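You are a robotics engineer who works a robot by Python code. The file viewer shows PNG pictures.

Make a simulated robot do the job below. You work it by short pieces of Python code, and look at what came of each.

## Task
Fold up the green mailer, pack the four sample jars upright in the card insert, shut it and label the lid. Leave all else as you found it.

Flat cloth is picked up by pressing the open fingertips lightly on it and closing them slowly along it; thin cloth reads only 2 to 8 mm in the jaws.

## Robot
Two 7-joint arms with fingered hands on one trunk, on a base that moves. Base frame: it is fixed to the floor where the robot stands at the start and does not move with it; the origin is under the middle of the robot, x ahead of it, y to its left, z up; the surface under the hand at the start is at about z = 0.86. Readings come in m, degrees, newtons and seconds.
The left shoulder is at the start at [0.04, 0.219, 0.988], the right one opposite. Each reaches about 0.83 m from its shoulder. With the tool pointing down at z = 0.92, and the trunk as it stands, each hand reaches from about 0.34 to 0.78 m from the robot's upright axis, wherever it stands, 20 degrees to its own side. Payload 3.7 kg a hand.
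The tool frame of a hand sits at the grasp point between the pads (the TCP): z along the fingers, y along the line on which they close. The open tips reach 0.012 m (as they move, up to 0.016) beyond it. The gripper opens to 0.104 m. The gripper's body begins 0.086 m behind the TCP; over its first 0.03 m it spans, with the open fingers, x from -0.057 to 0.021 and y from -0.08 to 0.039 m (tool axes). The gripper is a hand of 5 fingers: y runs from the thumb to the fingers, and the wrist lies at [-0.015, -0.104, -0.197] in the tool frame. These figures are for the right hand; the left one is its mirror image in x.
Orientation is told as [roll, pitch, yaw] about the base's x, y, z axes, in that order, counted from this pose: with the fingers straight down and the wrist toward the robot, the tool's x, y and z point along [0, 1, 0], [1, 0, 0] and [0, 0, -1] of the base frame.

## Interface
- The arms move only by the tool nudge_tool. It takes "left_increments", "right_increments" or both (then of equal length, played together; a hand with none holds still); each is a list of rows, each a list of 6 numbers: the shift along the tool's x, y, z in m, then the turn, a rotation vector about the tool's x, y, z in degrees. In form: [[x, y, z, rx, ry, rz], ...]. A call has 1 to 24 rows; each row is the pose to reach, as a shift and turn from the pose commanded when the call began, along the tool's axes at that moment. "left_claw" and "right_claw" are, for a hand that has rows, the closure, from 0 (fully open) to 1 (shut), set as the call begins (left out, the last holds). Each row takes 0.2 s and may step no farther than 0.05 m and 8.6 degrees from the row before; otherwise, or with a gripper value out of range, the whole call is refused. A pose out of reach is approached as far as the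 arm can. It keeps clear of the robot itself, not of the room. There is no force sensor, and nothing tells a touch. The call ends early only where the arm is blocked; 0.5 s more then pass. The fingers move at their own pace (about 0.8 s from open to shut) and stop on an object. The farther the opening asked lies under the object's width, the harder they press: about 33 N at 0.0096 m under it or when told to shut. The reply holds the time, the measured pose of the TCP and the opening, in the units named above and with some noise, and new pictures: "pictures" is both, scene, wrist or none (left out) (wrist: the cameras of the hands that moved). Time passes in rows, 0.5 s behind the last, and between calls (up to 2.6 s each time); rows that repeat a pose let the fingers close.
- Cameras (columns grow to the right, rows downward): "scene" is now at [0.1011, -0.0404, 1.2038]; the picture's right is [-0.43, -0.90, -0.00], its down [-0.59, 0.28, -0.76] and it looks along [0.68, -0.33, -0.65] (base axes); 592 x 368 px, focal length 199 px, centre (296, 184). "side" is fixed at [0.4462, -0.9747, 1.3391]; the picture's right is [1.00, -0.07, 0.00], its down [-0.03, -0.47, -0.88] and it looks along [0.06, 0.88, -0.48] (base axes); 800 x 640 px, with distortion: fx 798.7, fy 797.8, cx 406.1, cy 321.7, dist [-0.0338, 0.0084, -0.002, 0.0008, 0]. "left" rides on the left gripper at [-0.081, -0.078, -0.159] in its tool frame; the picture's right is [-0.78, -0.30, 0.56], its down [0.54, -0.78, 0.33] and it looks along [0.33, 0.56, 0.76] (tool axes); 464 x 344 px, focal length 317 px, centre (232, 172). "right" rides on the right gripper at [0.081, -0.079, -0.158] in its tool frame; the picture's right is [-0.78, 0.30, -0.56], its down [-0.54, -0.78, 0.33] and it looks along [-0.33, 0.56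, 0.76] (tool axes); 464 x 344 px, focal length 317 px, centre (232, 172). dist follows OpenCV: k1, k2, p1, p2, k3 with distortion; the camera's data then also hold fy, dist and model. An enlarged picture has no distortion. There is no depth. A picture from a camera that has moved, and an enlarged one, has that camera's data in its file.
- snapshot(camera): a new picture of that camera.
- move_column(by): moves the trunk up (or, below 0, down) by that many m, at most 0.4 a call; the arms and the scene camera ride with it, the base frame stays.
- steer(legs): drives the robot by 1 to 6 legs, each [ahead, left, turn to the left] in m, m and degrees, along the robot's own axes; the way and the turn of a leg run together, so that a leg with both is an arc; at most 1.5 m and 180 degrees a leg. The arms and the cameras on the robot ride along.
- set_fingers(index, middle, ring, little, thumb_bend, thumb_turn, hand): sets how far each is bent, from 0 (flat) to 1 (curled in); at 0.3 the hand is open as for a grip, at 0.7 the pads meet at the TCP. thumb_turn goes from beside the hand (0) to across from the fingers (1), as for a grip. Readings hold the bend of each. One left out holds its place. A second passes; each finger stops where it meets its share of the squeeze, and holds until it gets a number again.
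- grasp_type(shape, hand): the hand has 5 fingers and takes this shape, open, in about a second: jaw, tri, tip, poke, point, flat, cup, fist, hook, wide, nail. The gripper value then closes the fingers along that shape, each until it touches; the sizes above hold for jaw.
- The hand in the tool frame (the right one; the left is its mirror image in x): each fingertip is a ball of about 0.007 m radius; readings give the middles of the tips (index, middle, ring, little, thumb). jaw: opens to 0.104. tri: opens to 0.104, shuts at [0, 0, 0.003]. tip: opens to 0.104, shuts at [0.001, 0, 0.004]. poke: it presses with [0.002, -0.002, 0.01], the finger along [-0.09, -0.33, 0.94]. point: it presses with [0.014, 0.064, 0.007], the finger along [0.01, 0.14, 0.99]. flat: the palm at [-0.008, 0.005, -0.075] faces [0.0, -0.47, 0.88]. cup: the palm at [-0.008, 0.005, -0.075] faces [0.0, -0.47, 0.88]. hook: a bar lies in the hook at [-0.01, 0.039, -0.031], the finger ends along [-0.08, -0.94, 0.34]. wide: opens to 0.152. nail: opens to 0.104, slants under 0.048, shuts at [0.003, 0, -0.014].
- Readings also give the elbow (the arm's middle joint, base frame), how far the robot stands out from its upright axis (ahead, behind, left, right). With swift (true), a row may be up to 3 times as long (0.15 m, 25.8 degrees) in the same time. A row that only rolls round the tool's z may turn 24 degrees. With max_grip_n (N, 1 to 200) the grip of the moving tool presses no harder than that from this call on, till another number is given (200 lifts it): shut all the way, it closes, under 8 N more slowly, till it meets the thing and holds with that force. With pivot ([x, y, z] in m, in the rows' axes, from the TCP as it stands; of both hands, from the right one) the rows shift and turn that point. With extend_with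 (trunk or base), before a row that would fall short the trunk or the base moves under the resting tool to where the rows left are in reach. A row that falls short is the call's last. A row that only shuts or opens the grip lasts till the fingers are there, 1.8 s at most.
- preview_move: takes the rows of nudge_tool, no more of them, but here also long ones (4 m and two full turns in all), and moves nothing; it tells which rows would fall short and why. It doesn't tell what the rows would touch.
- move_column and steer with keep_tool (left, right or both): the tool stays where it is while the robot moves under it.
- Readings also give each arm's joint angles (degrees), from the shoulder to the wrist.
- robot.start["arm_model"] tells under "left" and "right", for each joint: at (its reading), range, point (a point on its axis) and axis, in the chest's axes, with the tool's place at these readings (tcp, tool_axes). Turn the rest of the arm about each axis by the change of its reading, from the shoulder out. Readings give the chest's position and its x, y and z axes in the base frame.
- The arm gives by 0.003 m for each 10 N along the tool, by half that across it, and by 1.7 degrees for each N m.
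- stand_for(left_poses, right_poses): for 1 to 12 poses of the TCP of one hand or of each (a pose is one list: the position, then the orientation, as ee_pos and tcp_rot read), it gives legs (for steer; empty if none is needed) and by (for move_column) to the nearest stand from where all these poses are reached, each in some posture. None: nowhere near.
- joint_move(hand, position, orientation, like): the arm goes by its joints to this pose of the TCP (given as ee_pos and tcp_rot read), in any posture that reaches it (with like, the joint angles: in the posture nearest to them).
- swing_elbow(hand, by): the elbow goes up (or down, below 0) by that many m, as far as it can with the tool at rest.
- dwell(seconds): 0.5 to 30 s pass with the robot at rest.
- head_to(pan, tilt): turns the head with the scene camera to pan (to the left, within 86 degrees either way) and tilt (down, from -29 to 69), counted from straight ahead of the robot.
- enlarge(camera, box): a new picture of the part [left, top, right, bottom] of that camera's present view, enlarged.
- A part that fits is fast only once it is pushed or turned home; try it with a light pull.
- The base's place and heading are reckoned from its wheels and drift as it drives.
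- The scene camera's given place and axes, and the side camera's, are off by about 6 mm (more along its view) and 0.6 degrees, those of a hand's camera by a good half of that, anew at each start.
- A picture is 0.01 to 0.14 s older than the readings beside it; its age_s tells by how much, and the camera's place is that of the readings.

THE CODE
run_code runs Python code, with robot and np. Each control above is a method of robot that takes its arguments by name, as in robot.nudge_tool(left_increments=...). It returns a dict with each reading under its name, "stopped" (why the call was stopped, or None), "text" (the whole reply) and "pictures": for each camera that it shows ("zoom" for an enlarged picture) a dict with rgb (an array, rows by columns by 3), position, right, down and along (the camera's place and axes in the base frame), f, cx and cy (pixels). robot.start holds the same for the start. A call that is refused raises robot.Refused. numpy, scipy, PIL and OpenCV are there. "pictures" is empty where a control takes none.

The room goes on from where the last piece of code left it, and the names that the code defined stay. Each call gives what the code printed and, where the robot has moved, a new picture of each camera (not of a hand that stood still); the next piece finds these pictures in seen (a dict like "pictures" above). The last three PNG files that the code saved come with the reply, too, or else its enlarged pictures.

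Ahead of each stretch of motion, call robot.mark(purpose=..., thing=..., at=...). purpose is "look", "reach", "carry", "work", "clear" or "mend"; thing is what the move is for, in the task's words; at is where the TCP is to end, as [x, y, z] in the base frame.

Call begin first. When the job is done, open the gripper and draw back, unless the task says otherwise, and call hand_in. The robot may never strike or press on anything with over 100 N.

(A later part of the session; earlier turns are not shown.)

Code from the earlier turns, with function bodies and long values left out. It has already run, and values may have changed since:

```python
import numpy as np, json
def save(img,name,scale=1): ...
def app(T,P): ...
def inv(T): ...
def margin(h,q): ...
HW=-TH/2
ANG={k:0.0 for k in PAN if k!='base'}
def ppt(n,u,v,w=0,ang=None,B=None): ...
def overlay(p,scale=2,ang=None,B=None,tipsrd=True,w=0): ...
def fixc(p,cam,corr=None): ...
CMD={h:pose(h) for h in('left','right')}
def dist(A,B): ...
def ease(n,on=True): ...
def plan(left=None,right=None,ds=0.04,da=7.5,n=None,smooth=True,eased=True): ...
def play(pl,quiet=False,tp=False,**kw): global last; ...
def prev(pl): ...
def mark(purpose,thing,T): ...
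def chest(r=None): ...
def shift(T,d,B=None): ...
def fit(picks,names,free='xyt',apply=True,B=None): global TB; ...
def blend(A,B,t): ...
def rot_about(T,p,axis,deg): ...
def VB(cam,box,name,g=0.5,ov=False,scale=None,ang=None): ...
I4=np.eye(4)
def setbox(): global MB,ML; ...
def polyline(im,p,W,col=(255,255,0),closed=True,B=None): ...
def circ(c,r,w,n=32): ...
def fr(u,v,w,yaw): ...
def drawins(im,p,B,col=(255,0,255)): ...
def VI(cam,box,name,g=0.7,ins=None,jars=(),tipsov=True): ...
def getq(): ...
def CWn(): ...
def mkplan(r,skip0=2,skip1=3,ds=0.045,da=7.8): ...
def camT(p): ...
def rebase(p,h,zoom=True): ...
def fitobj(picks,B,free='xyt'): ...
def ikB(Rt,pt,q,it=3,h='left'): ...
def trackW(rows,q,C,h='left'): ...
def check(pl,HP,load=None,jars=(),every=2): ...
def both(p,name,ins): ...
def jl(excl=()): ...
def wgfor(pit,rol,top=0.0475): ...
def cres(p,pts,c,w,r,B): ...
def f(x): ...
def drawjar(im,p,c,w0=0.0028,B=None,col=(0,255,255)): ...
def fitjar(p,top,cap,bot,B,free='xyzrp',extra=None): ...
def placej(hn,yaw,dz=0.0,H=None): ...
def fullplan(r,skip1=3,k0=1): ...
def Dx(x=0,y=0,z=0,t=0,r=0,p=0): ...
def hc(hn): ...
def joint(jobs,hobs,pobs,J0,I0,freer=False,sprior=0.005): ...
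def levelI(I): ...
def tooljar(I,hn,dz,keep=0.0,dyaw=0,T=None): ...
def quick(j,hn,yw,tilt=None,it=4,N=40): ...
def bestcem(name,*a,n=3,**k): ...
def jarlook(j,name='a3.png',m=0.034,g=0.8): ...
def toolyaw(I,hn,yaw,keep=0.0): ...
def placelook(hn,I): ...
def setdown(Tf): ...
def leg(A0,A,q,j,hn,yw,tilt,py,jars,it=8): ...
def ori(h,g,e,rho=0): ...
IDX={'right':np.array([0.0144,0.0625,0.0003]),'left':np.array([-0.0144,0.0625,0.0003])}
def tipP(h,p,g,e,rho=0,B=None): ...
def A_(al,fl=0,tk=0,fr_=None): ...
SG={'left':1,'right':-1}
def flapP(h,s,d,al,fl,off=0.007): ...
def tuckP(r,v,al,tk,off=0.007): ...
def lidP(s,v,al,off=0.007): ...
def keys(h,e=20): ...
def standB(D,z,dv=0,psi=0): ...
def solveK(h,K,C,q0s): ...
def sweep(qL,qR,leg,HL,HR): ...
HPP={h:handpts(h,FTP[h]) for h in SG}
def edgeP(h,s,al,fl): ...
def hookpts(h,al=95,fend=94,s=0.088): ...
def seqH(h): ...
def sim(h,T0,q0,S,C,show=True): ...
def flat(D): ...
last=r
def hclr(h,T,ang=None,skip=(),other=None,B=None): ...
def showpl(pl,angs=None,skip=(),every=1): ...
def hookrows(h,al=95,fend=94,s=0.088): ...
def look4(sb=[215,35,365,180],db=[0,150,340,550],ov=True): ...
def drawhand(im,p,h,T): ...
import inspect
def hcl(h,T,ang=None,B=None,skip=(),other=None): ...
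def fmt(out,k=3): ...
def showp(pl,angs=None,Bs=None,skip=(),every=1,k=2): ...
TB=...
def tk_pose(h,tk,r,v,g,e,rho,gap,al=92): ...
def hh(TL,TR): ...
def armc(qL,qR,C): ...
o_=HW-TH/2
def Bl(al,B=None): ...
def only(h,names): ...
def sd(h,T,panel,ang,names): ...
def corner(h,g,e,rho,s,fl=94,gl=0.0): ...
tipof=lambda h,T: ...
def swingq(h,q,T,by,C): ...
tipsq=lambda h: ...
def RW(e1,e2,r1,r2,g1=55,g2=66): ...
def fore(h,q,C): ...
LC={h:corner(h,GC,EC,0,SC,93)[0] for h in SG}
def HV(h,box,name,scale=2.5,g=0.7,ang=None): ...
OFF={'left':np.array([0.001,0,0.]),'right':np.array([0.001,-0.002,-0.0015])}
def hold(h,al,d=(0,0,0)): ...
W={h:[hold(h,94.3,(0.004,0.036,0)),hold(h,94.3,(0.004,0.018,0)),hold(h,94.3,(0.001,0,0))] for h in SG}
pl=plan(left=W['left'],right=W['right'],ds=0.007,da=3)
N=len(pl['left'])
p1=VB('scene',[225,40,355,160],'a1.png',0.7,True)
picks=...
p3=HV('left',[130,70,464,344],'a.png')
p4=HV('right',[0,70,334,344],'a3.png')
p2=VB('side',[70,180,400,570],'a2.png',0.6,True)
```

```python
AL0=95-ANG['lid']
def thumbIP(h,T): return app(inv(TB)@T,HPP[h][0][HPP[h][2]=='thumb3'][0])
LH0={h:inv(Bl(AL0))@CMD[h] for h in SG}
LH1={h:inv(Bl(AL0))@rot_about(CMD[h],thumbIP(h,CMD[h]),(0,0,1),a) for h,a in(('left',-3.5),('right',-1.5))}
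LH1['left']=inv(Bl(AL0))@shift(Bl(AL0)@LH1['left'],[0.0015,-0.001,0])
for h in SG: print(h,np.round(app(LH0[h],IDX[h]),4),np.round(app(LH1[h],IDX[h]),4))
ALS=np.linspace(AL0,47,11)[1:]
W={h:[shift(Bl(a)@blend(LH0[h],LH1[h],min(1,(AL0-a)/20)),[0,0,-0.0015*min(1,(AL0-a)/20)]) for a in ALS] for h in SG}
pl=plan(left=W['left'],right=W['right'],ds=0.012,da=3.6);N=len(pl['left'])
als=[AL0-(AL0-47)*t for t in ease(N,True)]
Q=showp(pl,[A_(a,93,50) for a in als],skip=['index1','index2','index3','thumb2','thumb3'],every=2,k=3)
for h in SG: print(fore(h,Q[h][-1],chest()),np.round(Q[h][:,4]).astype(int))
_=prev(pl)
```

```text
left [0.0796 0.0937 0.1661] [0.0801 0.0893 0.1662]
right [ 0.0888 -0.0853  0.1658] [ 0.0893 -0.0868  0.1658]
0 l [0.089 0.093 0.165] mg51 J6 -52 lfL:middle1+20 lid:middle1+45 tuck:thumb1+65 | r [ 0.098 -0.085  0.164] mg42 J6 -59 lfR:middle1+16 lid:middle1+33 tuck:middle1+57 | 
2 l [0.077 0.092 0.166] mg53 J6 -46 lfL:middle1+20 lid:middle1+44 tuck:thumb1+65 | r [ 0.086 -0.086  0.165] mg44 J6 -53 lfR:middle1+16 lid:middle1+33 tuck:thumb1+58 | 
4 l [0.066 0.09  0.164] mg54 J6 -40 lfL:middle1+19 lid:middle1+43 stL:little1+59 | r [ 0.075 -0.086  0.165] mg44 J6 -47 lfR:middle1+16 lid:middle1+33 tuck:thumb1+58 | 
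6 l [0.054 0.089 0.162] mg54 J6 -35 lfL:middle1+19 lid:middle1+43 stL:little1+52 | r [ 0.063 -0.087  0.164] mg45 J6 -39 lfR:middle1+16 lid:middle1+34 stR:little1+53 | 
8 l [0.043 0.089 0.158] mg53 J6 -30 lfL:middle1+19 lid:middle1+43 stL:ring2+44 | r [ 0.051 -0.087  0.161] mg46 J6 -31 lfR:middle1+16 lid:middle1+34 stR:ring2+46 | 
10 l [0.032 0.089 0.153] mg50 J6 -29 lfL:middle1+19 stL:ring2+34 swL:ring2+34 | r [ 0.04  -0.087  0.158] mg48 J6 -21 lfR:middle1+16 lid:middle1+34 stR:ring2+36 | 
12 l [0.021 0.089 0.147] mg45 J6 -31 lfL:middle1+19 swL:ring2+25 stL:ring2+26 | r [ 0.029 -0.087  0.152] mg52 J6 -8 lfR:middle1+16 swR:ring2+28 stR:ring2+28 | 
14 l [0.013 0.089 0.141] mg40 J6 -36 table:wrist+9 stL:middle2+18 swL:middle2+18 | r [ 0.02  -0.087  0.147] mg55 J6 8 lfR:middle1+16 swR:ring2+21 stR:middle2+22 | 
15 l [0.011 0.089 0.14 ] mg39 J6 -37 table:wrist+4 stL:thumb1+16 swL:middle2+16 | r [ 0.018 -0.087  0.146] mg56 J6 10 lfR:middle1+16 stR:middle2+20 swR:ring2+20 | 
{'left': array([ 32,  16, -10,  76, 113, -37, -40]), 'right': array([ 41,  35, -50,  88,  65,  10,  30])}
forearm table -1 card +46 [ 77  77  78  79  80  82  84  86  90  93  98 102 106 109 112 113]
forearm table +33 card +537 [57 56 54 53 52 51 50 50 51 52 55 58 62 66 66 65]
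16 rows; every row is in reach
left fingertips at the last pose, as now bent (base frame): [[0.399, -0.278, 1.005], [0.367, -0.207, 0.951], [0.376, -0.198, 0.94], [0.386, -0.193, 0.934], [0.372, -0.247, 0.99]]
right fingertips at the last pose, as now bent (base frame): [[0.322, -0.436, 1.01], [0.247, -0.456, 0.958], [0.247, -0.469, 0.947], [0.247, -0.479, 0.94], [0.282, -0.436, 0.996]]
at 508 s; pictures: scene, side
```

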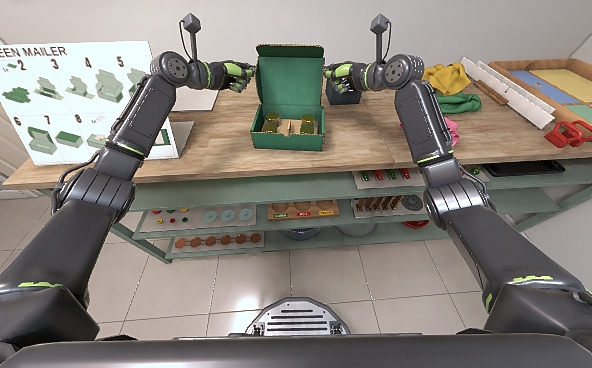

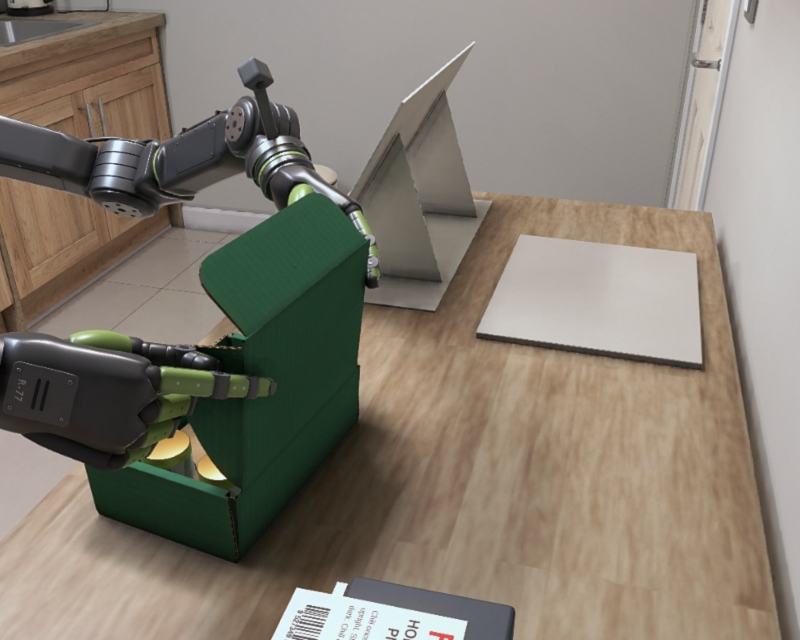

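```python
qs={h:np.array(last[h+'_joint angles']) for h in SG};C=chest()
def tiprows(h,lag,dg,alE=47):
    out=[]
    for a in np.linspace(AL0,alE,11)[1:]:
        t=(AL0-a)/(AL0-alE);T=shift(Bl(a)@blend(LH0[h],LH1[h],min(1,(AL0-a)/20)),[0,0,-0.0015*min(1,(AL0-a)/20)])
        p=thumbIP(h,T);T=rot_about(T,p,(0,1,0),lag*t)
        sax=(inv(TB)@Bl(a))[:3,2];T=rot_about(T,p,tuple(sax),-SG[h]*dg*t);out.append(T)
    return out
for h in SG:
  for lag,dg,by in[(0,0,0),(8,0,0),(14,0,0),(8,3,0),(0,3,0),(-6,0,0),(0,0,-0.04),(6,0,-0.04),(6,0,-0.06)]:
    pl=plan(**{h:tiprows(h,lag,dg)},ds=0.012,da=3.6);q0=swingq(h,qs[h],CMD[h],by,C) if by else qs[h];Q=trackW(pl[h],q0,C,h)
    print(h[0],lag,dg,by,'J6',np.round(Q[::2,5]).astype(int).tolist(),round(Q[-1,5]),'mg',round(min(margin(h,x).min() for x in Q)),fore(h,Q[-1],C),fmt(hcl(h,pl[h][-1],A_(47,93,50),None,['index1','index2','index3','thumb2','thumb3']),3),np.round(app(inv(Bl(47))@pl[h][-1],IDX[h]),4))
```

```text
l 0 0 0 J6 [-52, -46, -40, -35, -30, -29, -31, -36] -37 mg 39 forearm table -1 card +46 table:wrist+4 stL:thumb1+16 swL:middle2+16 [0.079  0.0893 0.1651]
l 8 0 0 J6 [-52, -46, -40, -35, -30, -28, -30] -31 mg 45 forearm table +18 card +56 swL:middle2+16 stL:middle2+17 lfL:middle1+19 [0.077  0.0893 0.1573]
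l 14 0 0 J6 [-52, -46, -40, -34, -29, -28] -28 mg 50 forearm table +33 card +64 swL:middle2+17 stL:middle2+17 lfL:middle1+19 [0.0747 0.0893 0.1517]
l 8 3 0 J6 [-52, -46, -42, -37, -33, -32, -34] -35 mg 45 forearm table +22 card +50 swL:middle2+18 stL:middle2+18 lfL:middle1+19 [0.0759 0.0865 0.1573]
l 0 3 0 J6 [-52, -46, -41, -37, -33, -32, -35, -39] -40 mg 40 forearm table +3 card +39 table:wrist+9 swL:middle2+17 stL:middle2+18 [0.078  0.0864 0.1651]
l -6 0 0 J6 [-52, -46, -40, -35, -31, -29, -31, -36, -41] -42 mg 35 forearm table -14 card +39 table:wrist-10 stL:thumb1+14 swL:thumb1+15 [0.0799 0.0893 0.1711]
l 0 0 -0.04 J6 [-67, -62, -57, -53, -48, -45, -44, -46] -47 mg 30 forearm table -2 card +46 table:wrist+4 stL:thumb1+16 swL:middle2+16 [0.079  0.0893 0.1651]
l 6 0 -0.04 J6 [-67, -62, -58, -52, -48, -45, -44] -45 mg 32 forearm table +11 card +53 swL:middle2+16 stL:middle2+17 table:wrist+18 [0.0776 0.0893 0.1592]
l 6 0 -0.06 J6 [-76, -73, -69, -64, -60, -56, -55] -55 mg 23 forearm table +11 card +53 swL:middle2+16 stL:middle2+17 table:wrist+18 [0.0776 0.0893 0.1592]
r 0 0 0 J6 [-59, -53, -47, -39, -31, -21, -8, 8] 10 mg 42 forearm table +33 card +537 lfR:middle1+16 stR:middle2+20 swR:ring2+20 [ 0.0883 -0.0868  0.1647]
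r 8 0 0 J6 [-59, -53, -47, -40, -31, -21, -10] -7 mg 43 forearm table +51 card +539 lfR:middle1+17 swR:ring2+20 stR:middle2+20 [ 0.0862 -0.0868  0.157 ]
r 14 0 0 J6 [-59, -53, -47, -39, -29, -20] -17 mg 43 forearm table +65 card +541 lfR:middle1+17 swR:ring2+20 stR:middle2+20 [ 0.0839 -0.0868  0.1514]
r 8 3 0 J6 [-59, -53, -47, -40, -32, -22, -11] -8 mg 43 forearm table +53 card +546 lfR:middle1+16 stR:middle2+21 swR:middle2+22 [ 0.0851 -0.0839  0.157 ]
r 0 3 0 J6 [-59, -53, -47, -40, -31, -22, -9, 13] 16 mg 42 forearm table +34 card +544 lfR:middle1+16 stR:middle2+21 swR:middle2+21 [ 0.0872 -0.0838  0.1647]
r -6 0 0 J6 [-59, -53, -46, -38, -30, -19, -4, 14, 20] 20 mg 42 forearm table +18 card +536 table:wrist+15 lfR:middle1+16 stR:thumb1+19 [ 0.0891 -0.0868  0.1707]
r 0 0 -0.04 J6 [-74, -69, -63, -56, -50, -42, -36, -32] -32 mg 24 forearm table +33 card +537 lfR:middle1+16 stR:middle2+20 swR:ring2+20 [ 0.0883 -0.0868  0.1647]
r 6 0 -0.04 J6 [-74, -69, -63, -56, -49, -41, -35] -34 mg 24 forearm table +47 card +539 lfR:middle1+17 stR:middle2+20 swR:ring2+20 [ 0.0868 -0.0868  0.1589]
r 6 0 -0.06 J6 [-74, -69, -63, -56, -49, -41, -35] -34 mg 24 forearm table +47 card +539 lfR:middle1+17 stR:middle2+20 swR:ring2+20 [ 0.0868 -0.0868  0.1589]
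at 508 s; pictures: none, as the robot has not moved
```

```python
pl=plan(left=tiprows('left',11,0,48),right=tiprows('right',14,0,48),ds=0.010,da=3.0);N=len(pl['left']);print(N)
mark('work','close the lid with the side flaps inside',pl['left'][-1]);play(pl,tp=True)
ANG.update(A_(46,92,50));p3=HV('left',[100,40,464,344],'a.png');p4=HV('right',[0,40,364,344],'a3.png');p1=VB('scene',[225,50,355,170],'a1.png',0.7,True)
```

```text
15
t=511.4 stop=None chest z 1.102
 left [-0.0285  0.0878  0.0897] rpy [-68.8 -33.4  10.3] err(mm,deg) [-0.7  0.9  4.3] [-0.2 -0.2  0. ] gap 0.0002 point q [ 34.  25. -20.  83. 102. -30. -12.] elb [-0.46  0.3   0.01]
    bend [0.28, 1.0, 1.0, 1.0, 0.98, 0.87] tips(tool) [[-0.0138, 0.0623, 0.0003], [0.01, -0.0076, -0.057], [0.0248, -0.0101, -0.0631], [0.0367, -0.0098, -0.0673], [-0.0165, 0.0305, -0.0259]]
    tips(box) [[0.0167, 0.0906, 0.1346], [-0.051, 0.1414, 0.0949], [-0.0487, 0.153, 0.0839], [-0.0447, 0.1621, 0.0761], [-0.0201, 0.1078, 0.1271]]
 right [-0.0238 -0.086   0.0928] rpy [ 67.6 -30.3  -8.7] err(mm,deg) [-1.7 -0.8  2. ] [ 0.2 -0.   0.2] gap 0.0958 point q [ 32.  26. -28.  95.  52. -19.  40.] elb [-0.41 -0.4   0.  ]
    bend [0.29, 1.0, 1.0, 1.0, 0.99, 0.87] tips(tool) [[0.0127, 0.0617, 0.0001], [-0.01, -0.0072, -0.0575], [-0.025, -0.0086, -0.0619], [-0.0367, -0.0102, -0.0669], [0.0179, 0.0308, -0.0262]]
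    tips(box) [[0.0238, -0.0884, 0.134], [-0.0449, -0.1404, 0.1001], [-0.0415, -0.1509, 0.0889], [-0.0398, -0.1603, 0.0804], [-0.0133, -0.1052, 0.1312]]
at 511 s; pictures: scene, right, left, side, a.png, a3.png, a1.png
```

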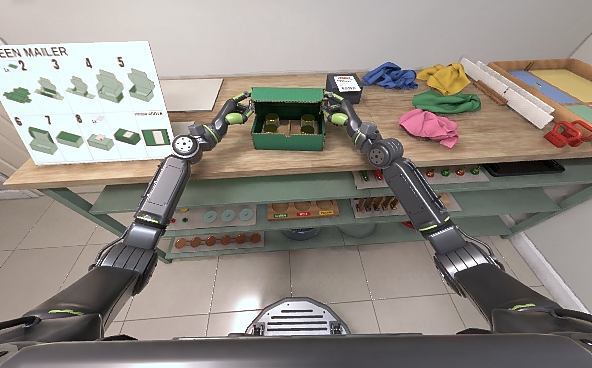

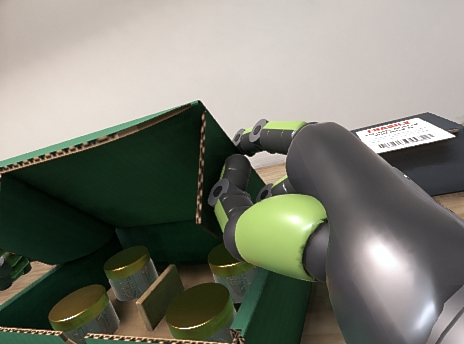

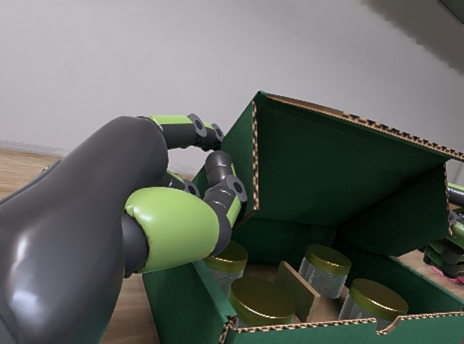

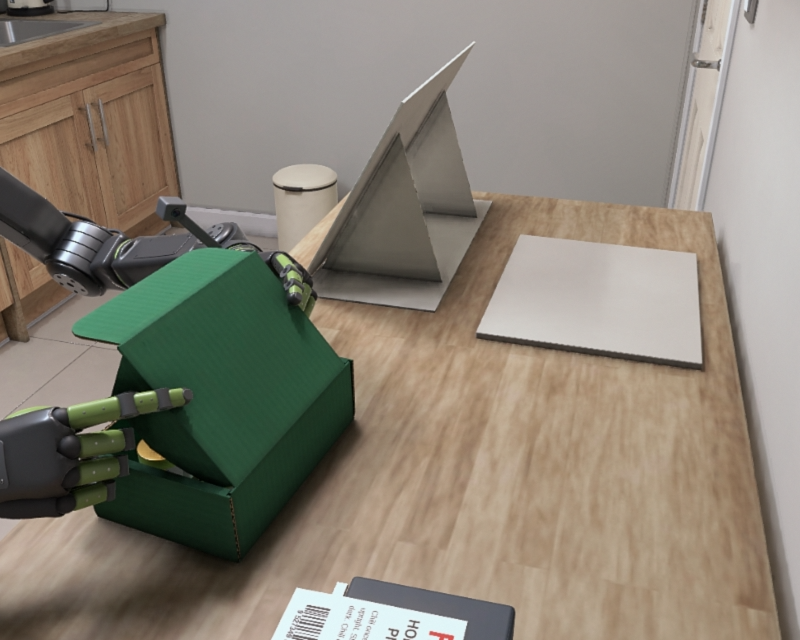

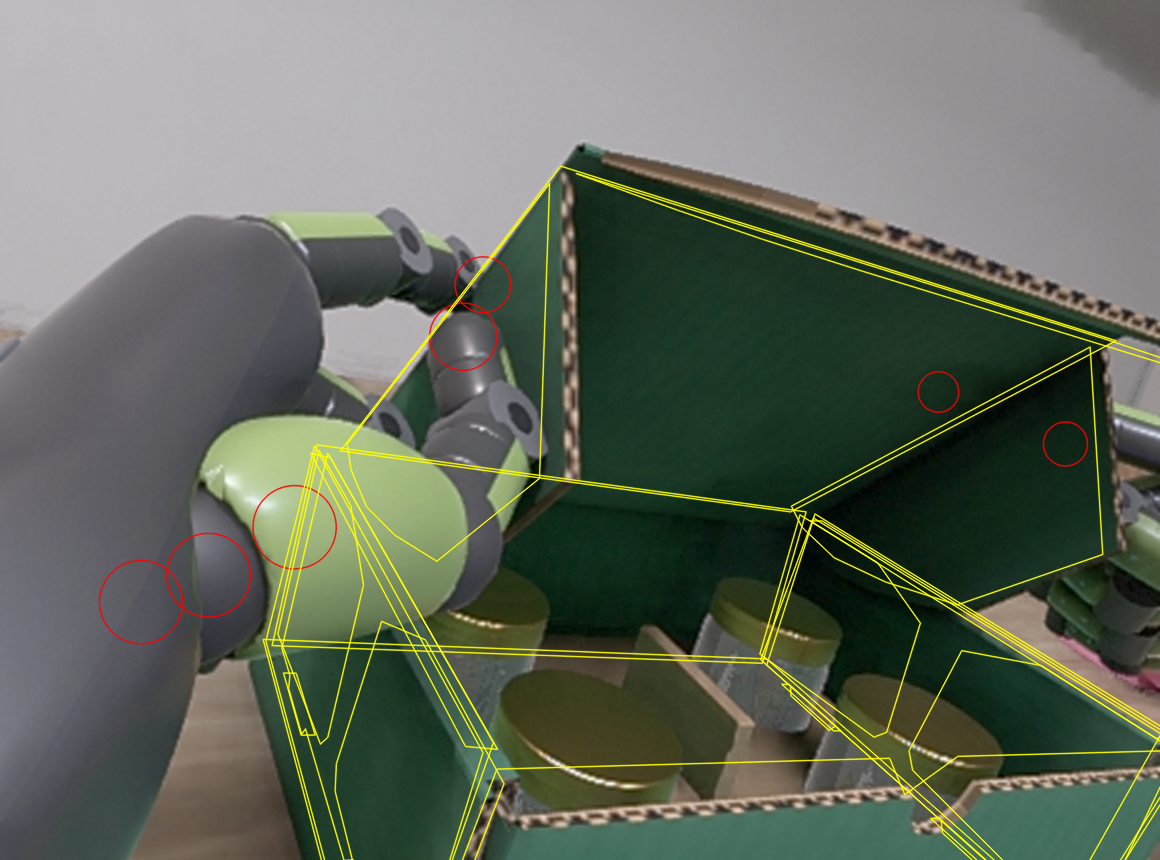

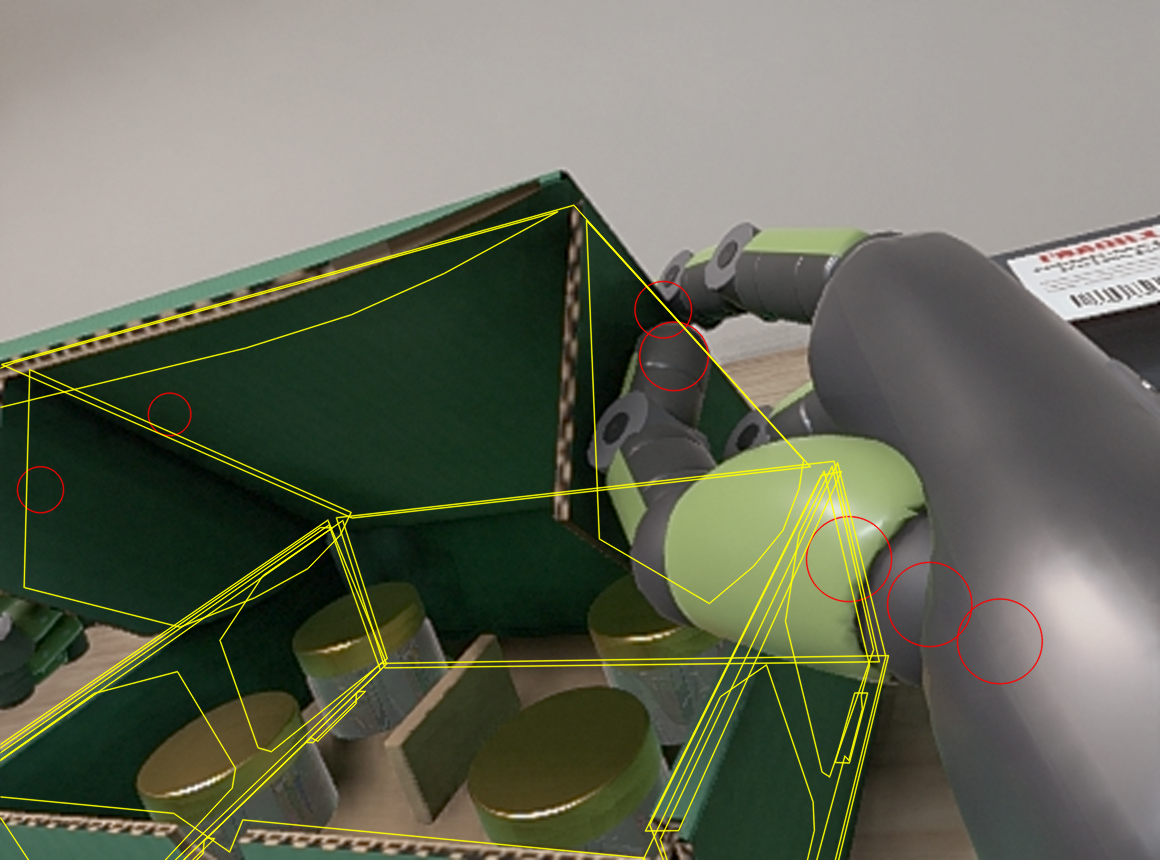

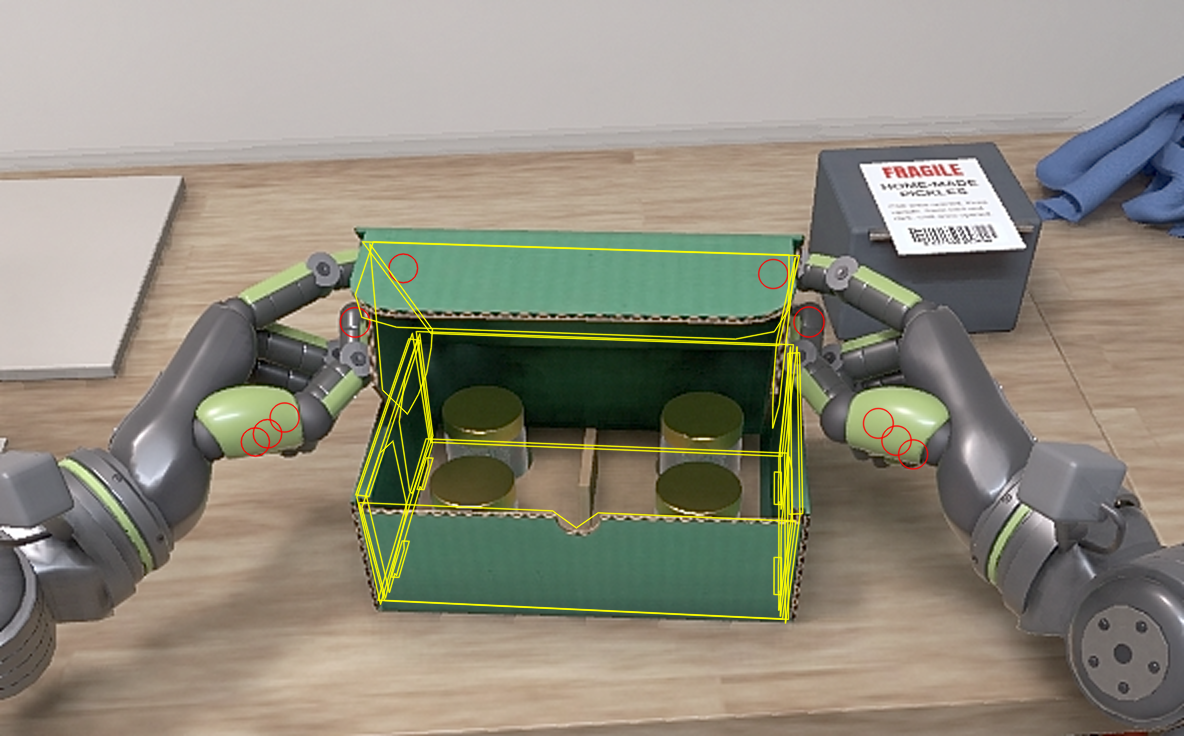

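```python
p2=VB('side',[50,220,390,580],'a2.png',0.6,True)
picks=[(p1,356,229,'lid',0.2796,0.0971,o_),(p1,803,237,'lid',0.2796,-0.0971,o_),(p1,362,510,'fw',-0.1397,0.1051,HW),(p1,803,516,'fw',-0.1397,-0.1051,HW),(p1,380,608,'fw',-0.0717,0.1051,o_),(p1,792,619,'fw',-0.0717,-0.1051,o_),(p1,402,315,'tuck',0.3416,0.0707,HW),(p1,742,319,'tuck',0.3416,-0.0707,HW),
(p3,582,146,'lid',0.2796,0.0971,o_),(p3,572,480,'lfL',0.2523,0.1561,HW),(p3,1120,549,'lfR',0.2523,-0.1561,HW),(p3,520,823,'fw',-0.1397,0.1051,HW),
(p4,563,172,'lid',0.2796,-0.0971,o_),(p4,561,518,'lfR',0.2523,-0.1561,HW)]
T_,a_=fit(picks,['lid','lfL','lfR','tuck'],apply=True);setbox()
for h in SG: print(h,np.round(tipof(h,CMD[h]),4),np.round(app(inv(Bl(95-ANG['lid']))@CMD[h],IDX[h]),4),fmt(hcl(h,CMD[h]),3))
p1=VB('scene',[235,70,345,160],'a1.png',0.7,True);p2=VB('side',[50,220,390,580],'a2.png',0.6,True)
```

```text
base {'x': np.float64(-0.0045), 'y': np.float64(-0.0007), 't': np.float64(1.6032)} in TW [-0.0078 -0.047  -7.8023] {'lid': 47.0, 'lfL': 94.8, 'lfR': 98.1, 'tuck': 49.3} res mm [ 2.6  1.2 -0.3  1.  -0.7  2.  -0.8  4.3  2.8  3.  -2.5  3.  -1.4 -0.4  0.4  0.7 -1.3 -0.7  0.  -1.7 -4.9 -2.7  2.  -2.7  3.   0.4  3.1  0.3]
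left [0.0245 0.0893 0.1307] [0.0812 0.0893 0.1498] lid:index3-7 lfL:index3-6 swL:middle2+19
right [ 0.0277 -0.0869  0.1337] [ 0.0856 -0.0869  0.1499] lid:index3-4 lfR:index2-3 swR:ring2+20
at 511 s; pictures: a1.png, a2.png
```

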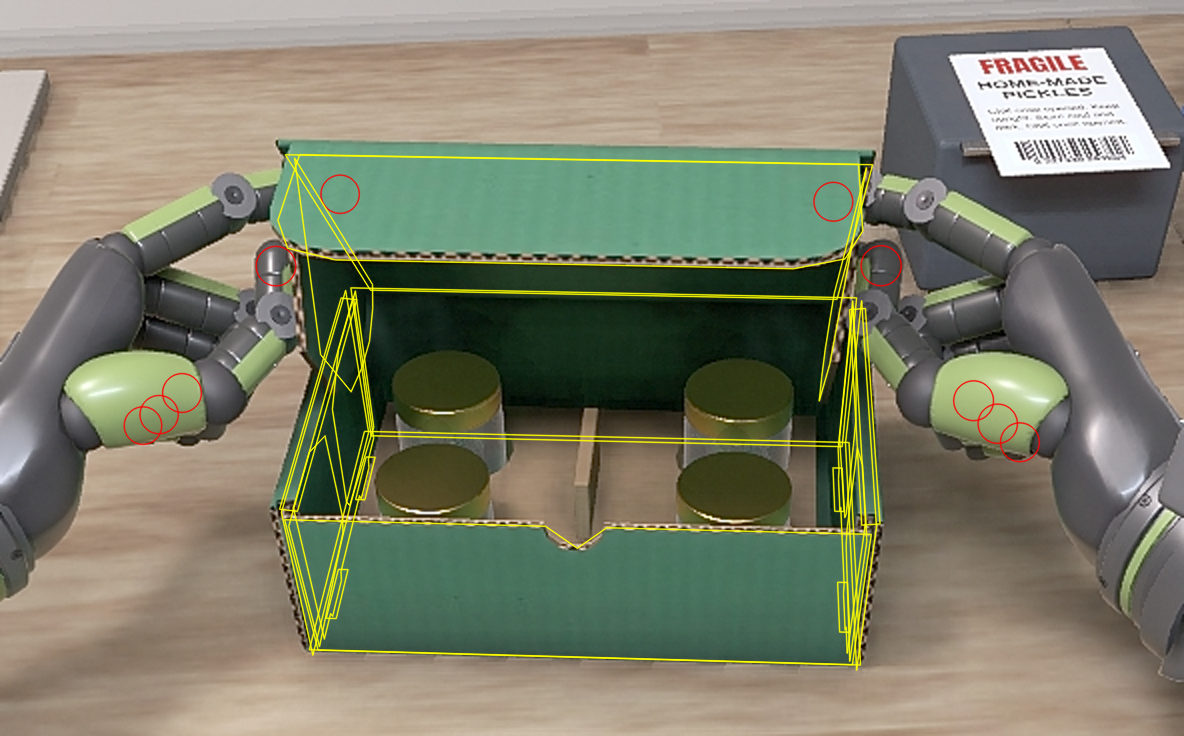

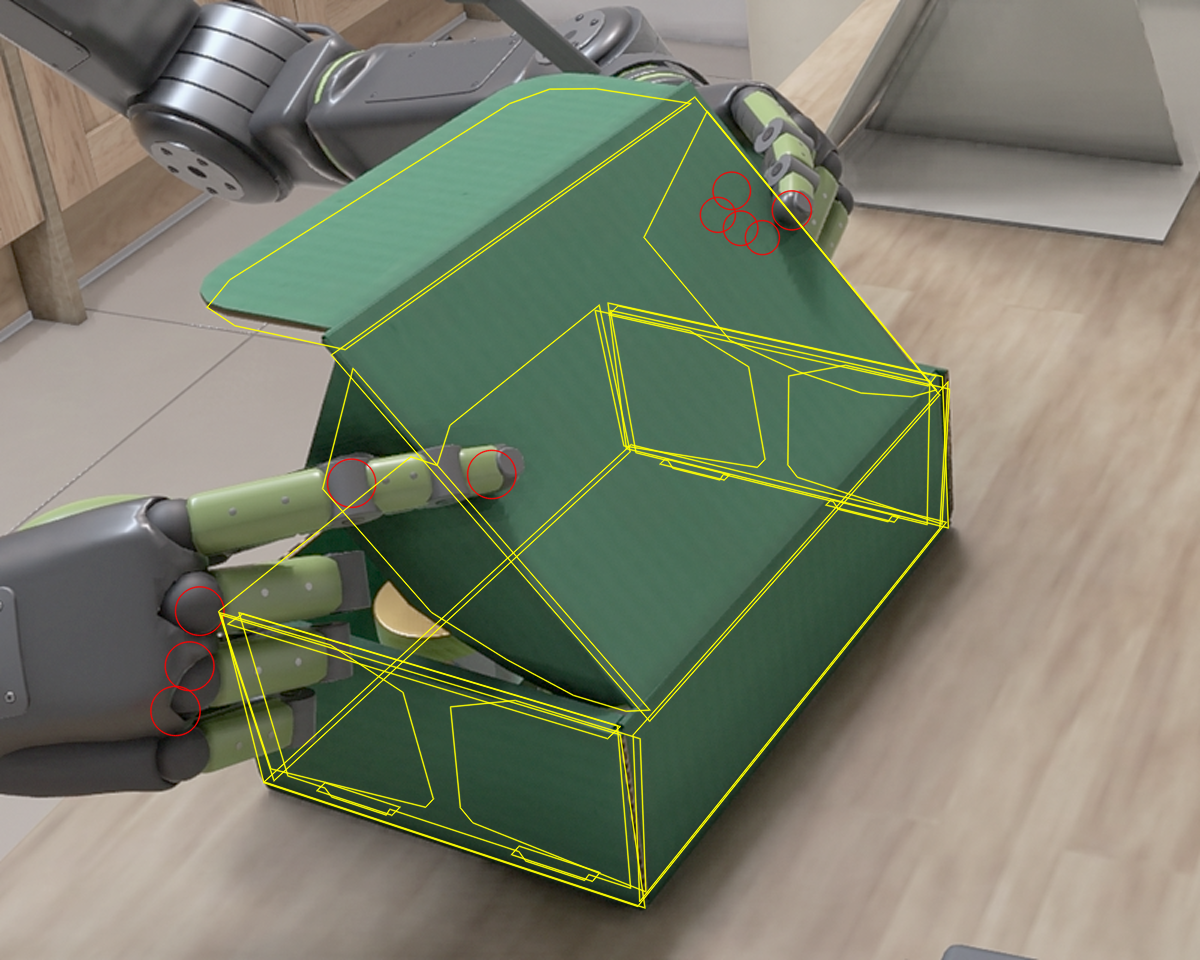

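```python
for s,d in[(0.1454,0.1076),(0.1574,0.1245),(0.1773,0.1404),(0.2022,0.1561),(0.2523,0.1561)]:
    print(np.round(ppt('lfR',s,-d,o_,None,I4),4),np.round(ppt('lfL',s,d,o_,None,I4),4))
print(np.round(ppt('stR',0,-0.1833,o_,None,I4),4),np.round(ppt('iwR',0,-0.1833,o_,None,I4),4),np.round(ppt('iwR',0,-0.2493,o_,None,I4),4))
_=VB('side',[130,430,270,540],'b1.png',0.5,False);_=VB('left',[290,170,464,300],'b2.png',0.5,False);_=VB('right',[0,170,174,300],'b3.png',0.5,False)
```

```text
[ 0.0661 -0.097   0.0635] [0.0662 0.0976 0.0635]
[ 0.0457 -0.0947  0.0612] [0.0456 0.0962 0.0612]
[ 0.0207 -0.0924  0.0655] [0.0205 0.0949 0.0654]
[-0.0076 -0.0902  0.0736] [-0.0078  0.0936  0.0734]
[-0.0411 -0.0902  0.1108] [-0.0413  0.0936  0.1106]
[ 0.     -0.1017  0.0681] [ 0.     -0.1005  0.0666] [ 0.     -0.1002  0.0006]
at 511 s; pictures: b1.png, b2.png, b3.png
```

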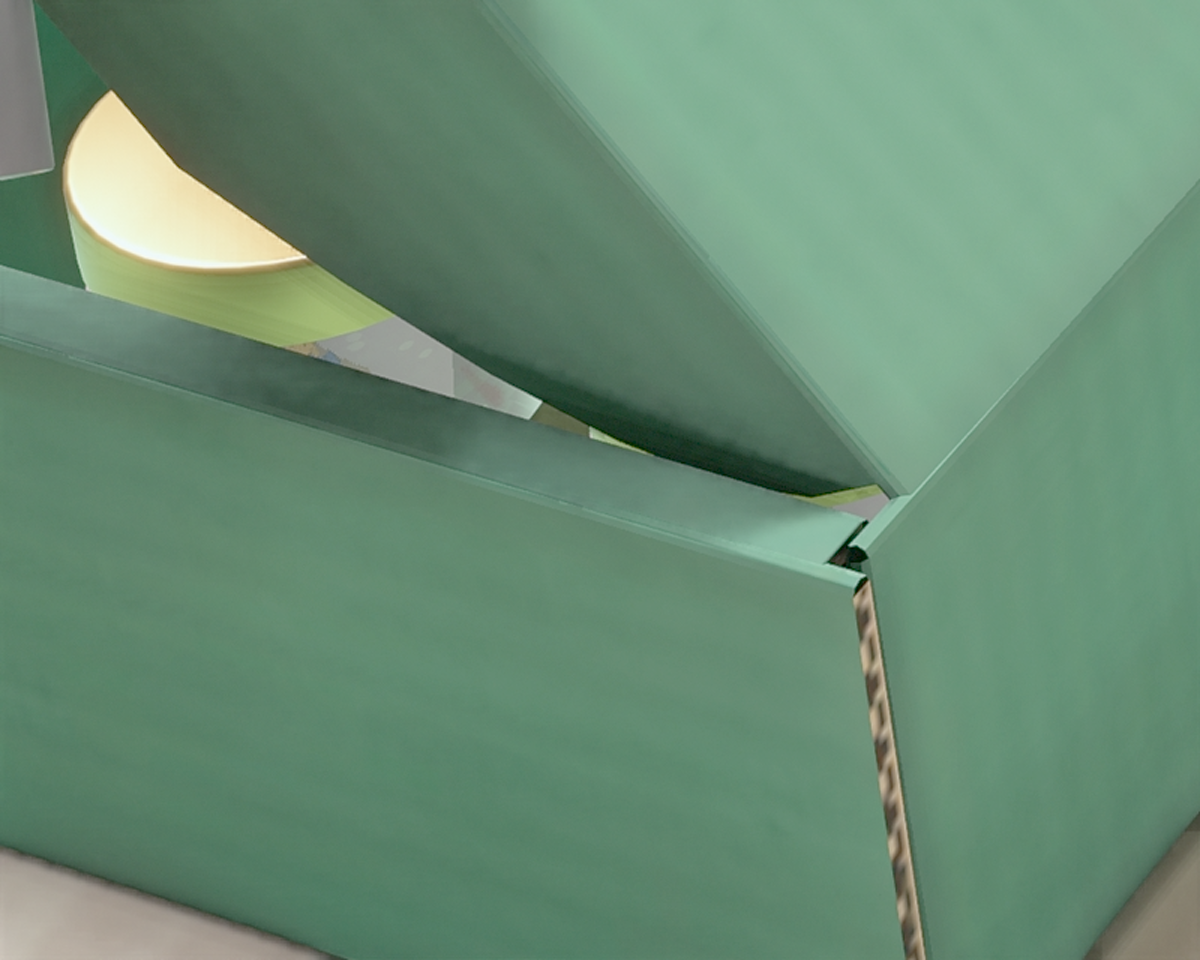

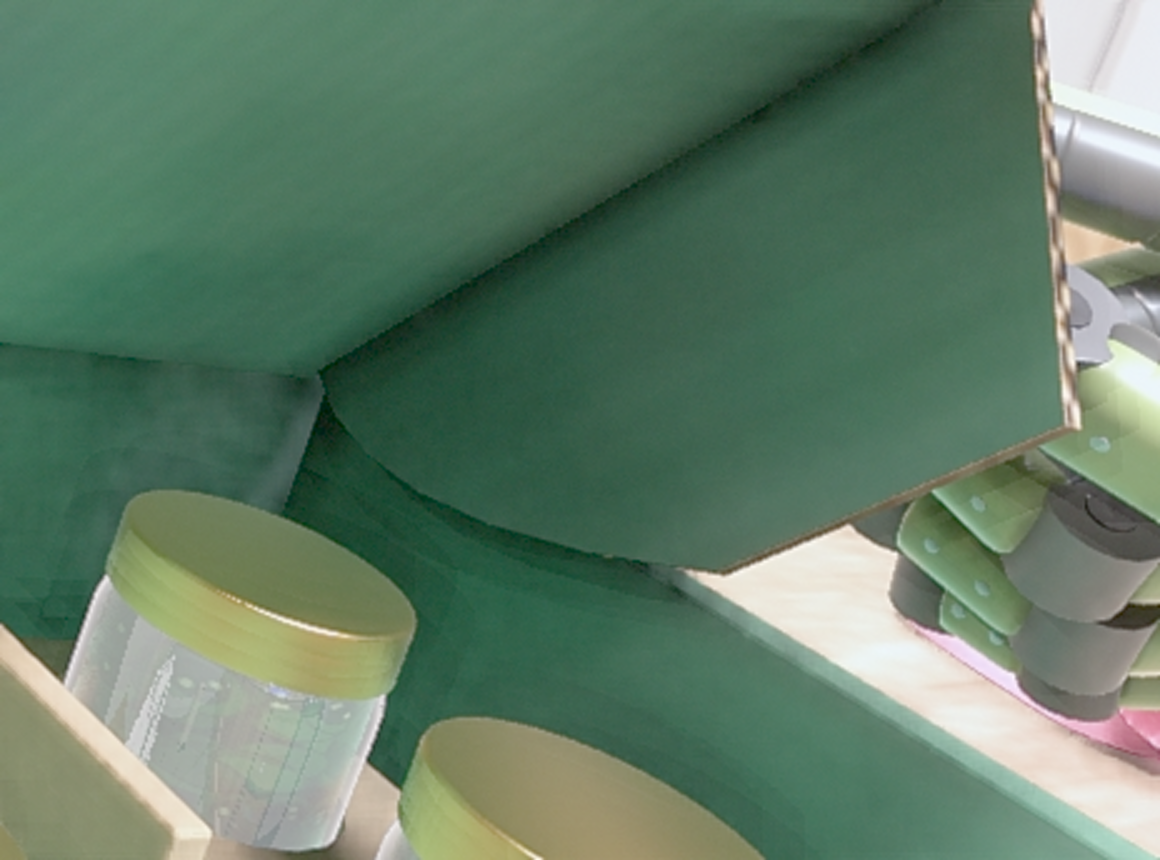

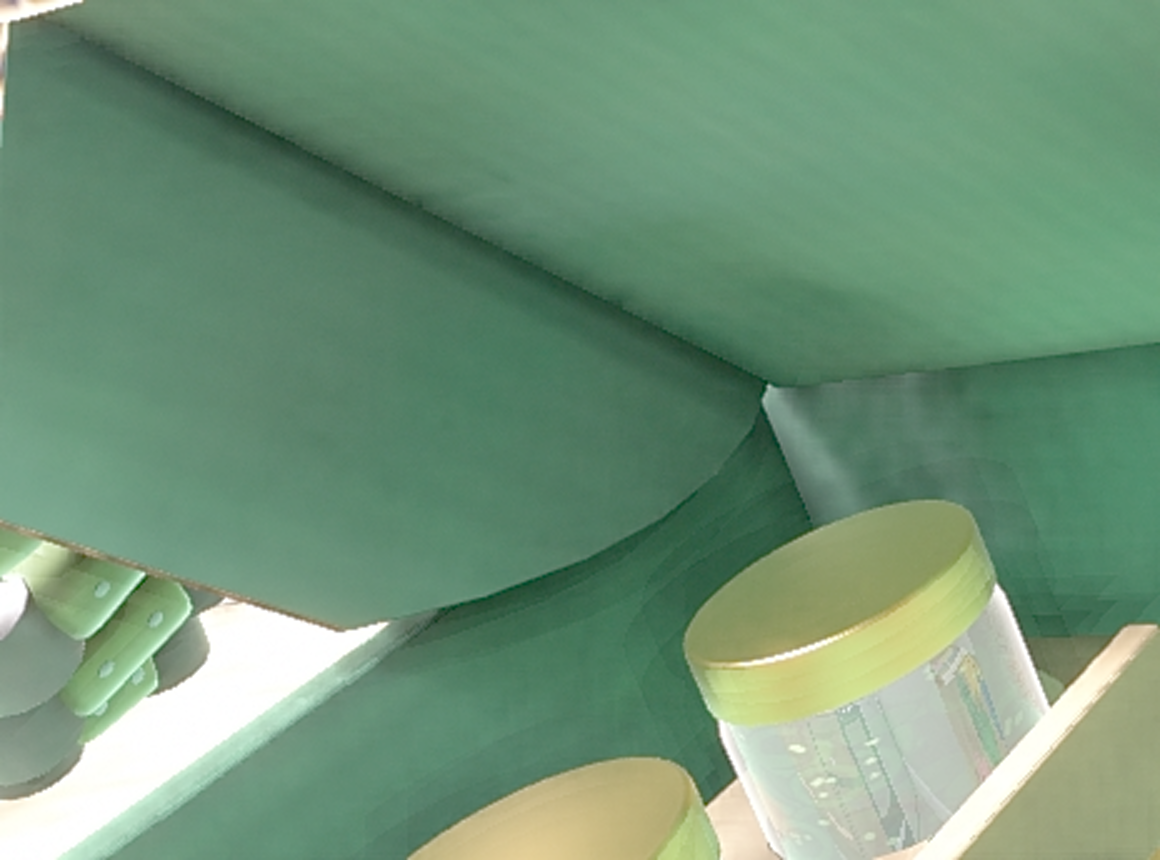

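```python
qs={h:np.array(last[h+'_joint angles']) for h in SG};C=chest()
def gero(h,T):
    R=(inv(TB)@T)[:3,:3]
    if h=='left': R=np.diag([1,-1,1.])@R@np.diag([-1,1,1.])
    z=R[:,2];g=np.degrees(np.arctan2(z[1],z[0]));e=np.degrees(-np.arcsin(z[2]));Rr=ori('right',g,e,0).T@R;return np.round([g,e,np.degrees(np.arctan2(-Rr[1,0],Rr[0,0]))],1)
print({h:gero(h,CMD[h]) for h in SG})
SEQ=[(41,50),(38,70),(33,90),(29,100),(21,100)]
for g,e,rho in[(65,35,30),(70,42,30),(75,45,40),(80,40,40),(60,45,30),(70,45,15),(55,45,45),(80,45,20)]:
    S=[(a,tipP('left',lidP(0.10,0.062,a,0.004),g,e,rho)) for a in(41,29,15,0)]
    o=sim('left',CMD['left'],qs['left'],S,C,False)
    print('L',(g,e,rho),'mg',[round(x[2]) for x in o],'J6',[round(x[1][5]) for x in o],round(min(x[4] for x in o)),'|',' | '.join(fmt(hcl('left',T,A_(a,88,tk),None,['index3']),2) for (a,T),tk in zip(S,(50,100,88,84))),round(dist(CMD['left'],S[0][1])[1]))
for g,e0,e1,rho in[(30,45,25,25),(40,45,25,25),(25,42,20,35),(35,40,15,15),(20,45,25,15)]:
    S=[(a,tipP('right',tuckP(0.042,0,a,tk),g,np.interp(tk,[50,100],[e0,e1]),rho)) for a,tk in SEQ]
    o=sim('right',CMD['right'],qs['right'],S,C,False)
    print('R',(g,e0,e1,rho),'mg',[round(x[2]) for x in o],'J6',[round(x[1][5]) for x in o],round(min(x[4] for x in o)),np.round(o[-1][1]).astype(int),'|',' | '.join(fmt(hcl('right',T,A_(a,88,tk),None,['index3']),2) for (_,T),(a,tk) in list(zip(S,SEQ))[::2]),fore('right',o[-1][1],C))
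```

```text
{'left': array([69.4, 17.9, 35.1]), 'right': array([67.7, 19.4, 32.4])}
L (65, 35, 30) mg [43, 41, 40, 40] J6 [-39, -38, -35, -31] 23 | lid:index1-9 lfL:index1-9 | tuck:thumb3-8 lid:index1-4 | lid:thumb3-8 tuck:thumb3-7 | swL:middle1-9 fw:middle2-7 19
L (70, 42, 30) mg [46, 44, 42, 42] J6 [-43, -42, -39, -36] 27 | lid:index1-5 lfL:middle1-4 | tuck:thumb3-8 lid:thumb3-5 | lid:thumb3-6 tuck:thumb3-6 | swL:middle1-9 stL:middle1-9 25
L (75, 45, 40) mg [50, 54, 52, 52] J6 [-45, -43, -41, -38] 31 | lid:index2-1 lfL:thumb3+1 | tuck:thumb3-8 lid:thumb3-5 | lid:thumb3-8 tuck:thumb3-8 | fw:thumb2-6 swL:middle1-6 29
L (80, 40, 40) mg [49, 56, 57, 56] J6 [-48, -46, -45, -44] 32 | lfL:thumb3-4 lid:index2-1 | tuck:thumb3-6 lid:thumb3-3 | lid:thumb3-8 tuck:thumb3-6 | fw:thumb2-8 swL:thumb2-6 26
L (60, 45, 30) mg [39, 37, 35, 35] J6 [-55, -54, -52, -48] 23 | tuck:thumb1-8 lid:index1-6 | tuck:thumb3-8 lid:thumb3-5 | tuck:thumb3-4 lid:thumb3-4 | fw:middle2-8 swL:ring1-7 30
L (70, 45, 15) mg [42, 39, 37, 37] J6 [-61, -60, -57, -54] 24 | tuck:thumb1-10 lid:thumb3-3 | lid:thumb3-7 tuck:thumb3-6 | tuck:middle1-2 lid:middle1+0 | swL:ring1-5 fw:ring1-5 33
L (55, 45, 45) mg [41, 39, 38, 38] J6 [-45, -44, -41, -38] 25 | lid:index1-8 tuck:index1-8 | tuck:thumb3-8 lid:thumb3-1 | lid:thumb3-8 tuck:thumb3-7 | stL:middle1-9 fw:middle2-8 30
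L (80, 45, 20) mg [51, 48, 46, 46] J6 [-51, -49, -46, -43] 29 | tuck:thumb2-4 lid:thumb3-3 | lid:thumb3-8 tuck:thumb3-8 | lid:thumb3-2 tuck:thumb3-1 | stL:middle1-9 swL:middle1-7 30
R (30, 45, 25, 25) mg [9, 11, 16, 20, 20] J6 [-100, -90, -80, -75, -73] 28 [ 24  -2 -54 102 -53 -73 115] | tuck:index2+11 lid:index2+49 | tuck:index2+16 lid:index2+43 | fw:index2+9 tuck:index2+16 forearm table +152 card +342
R (40, 45, 25, 25) mg [14, 16, 21, 23, 24] J6 [-95, -83, -69, -62, -60] 28 [ 19   1 -47 108 -45 -60 106] | tuck:index2+11 lid:index2+48 | tuck:index2+15 lid:index2+42 | fw:index2+8 tuck:index2+15 forearm table +156 card +379
R (25, 42, 20, 35) mg [10, 12, 17, 20, 21] J6 [-91, -81, -72, -68, -68] 27 [ 23  -1 -55  96 -66 -68 121] | tuck:index2+10 lid:index2+50 | tuck:index2+15 fw:middle1+39 | fw:index2+8 table:little2+12 forearm table +136 card +332
R (35, 40, 15, 15) mg [8, 10, 15, 19, 20] J6 [-98, -86, -74, -68, -67] 27 [ 22  -2 -52 101 -56 -67 130] | tuck:index2+11 lid:index2+49 | tuck:index2+15 fw:index2+42 | fw:index2+7 tuck:index2+16 forearm table +148 card +343
R (20, 45, 25, 15) mg [0, 2, 6, 10, 11] J6 [-109, -102, -95, -91, -90] 27 [ 32 -12 -56  90 -55 -90 127] | tuck:index2+12 lid:index2+50 | tuck:index2+16 lid:index2+43 | fw:index2+11 tuck:index2+17 forearm table +146 card +291
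at 511 s; pictures: none, as the robot has not moved
```

```python
res=[]
for v in(0.07,0.083):
 for g in(70,85,100):
  for e in(42,52,62):
   for rho in(20,45,70,90):
    S=[(a,tipP('left',lidP(0.097,v,a,0.004),g,e,rho)) for a in(41,27,0)]
    cs=[hcl('left',T,A_(a,88,tk),None,['index3','index2']) for (a,T),tk in zip(S,(50,100,84))];m=min(min(x[0] for x in c.values()) for c in cs)
    if m<0.004: continue
    o=sim('left',CMD['left'],qs['left'],S,C,False)
    res.append((round(dist(CMD['left'],S[0][1])[1]),v,g,e,rho,'mg',[round(x[2]) for x in o],'J6',[round(x[1][5]) for x in o],round(min(x[4] for x in o)),' | '.join(fmt(c,1) for c in cs),fmt(hcl('left',S[0][1]),1),fore('left',o[-1][1],C),'card %.0f'%(1e3*cs[-1]['card'][0])))
for r in sorted(res)[:30]: print(*r)
```

```text
36 0.083 100 42 20 mg [48, 49, 51] J6 [-67, -65, -62] 33 lfL:thumb3+7 | lfL:thumb3+8 | stL:thumb3+9 lfL:index2-8 forearm table +83 card +33 card 31
41 0.083 85 52 45 mg [49, 53, 55] J6 [-63, -61, -58] 33 lfL:thumb3+7 | lfL:thumb3+7 | stL:thumb3+6 lid:index2-8 forearm table +84 card +42 card 39
42 0.083 100 52 20 mg [47, 48, 50] J6 [-68, -66, -63] 32 lfL:thumb3+4 | lfL:thumb3+7 | stL:thumb3+12 lid:index2-8 forearm table +112 card +58 card 55
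50 0.083 85 62 45 mg [49, 50, 52] J6 [-66, -64, -61] 32 lfL:thumb3+5 | lfL:thumb3+6 | stL:thumb3+10 lid:index2-8 forearm table +116 card +66 card 63
56 0.083 70 62 70 mg [49, 50, 52] J6 [-66, -64, -61] 33 lfL:thumb3+7 | lfL:thumb3+8 | stL:thumb3+8 lid:index2-8 forearm table +103 card +51 card 48
58 0.083 100 62 45 mg [33, 34, 36] J6 [-82, -80, -77] 34 lfL:thumb3+11 | lfL:thumb3+13 | card:wrist+11 lid:index3-7 forearm table +114 card +12 card 11
89 0.07 100 62 90 mg [0, 0, 0] J6 [-95, -95, -99] 35 lid:thumb3+11 | lid:thumb3+12 | stL:thumb3+5 lid:index3-7 forearm table +146 card +5 card 8
at 511 s; pictures: none, as the robot has not moved
```

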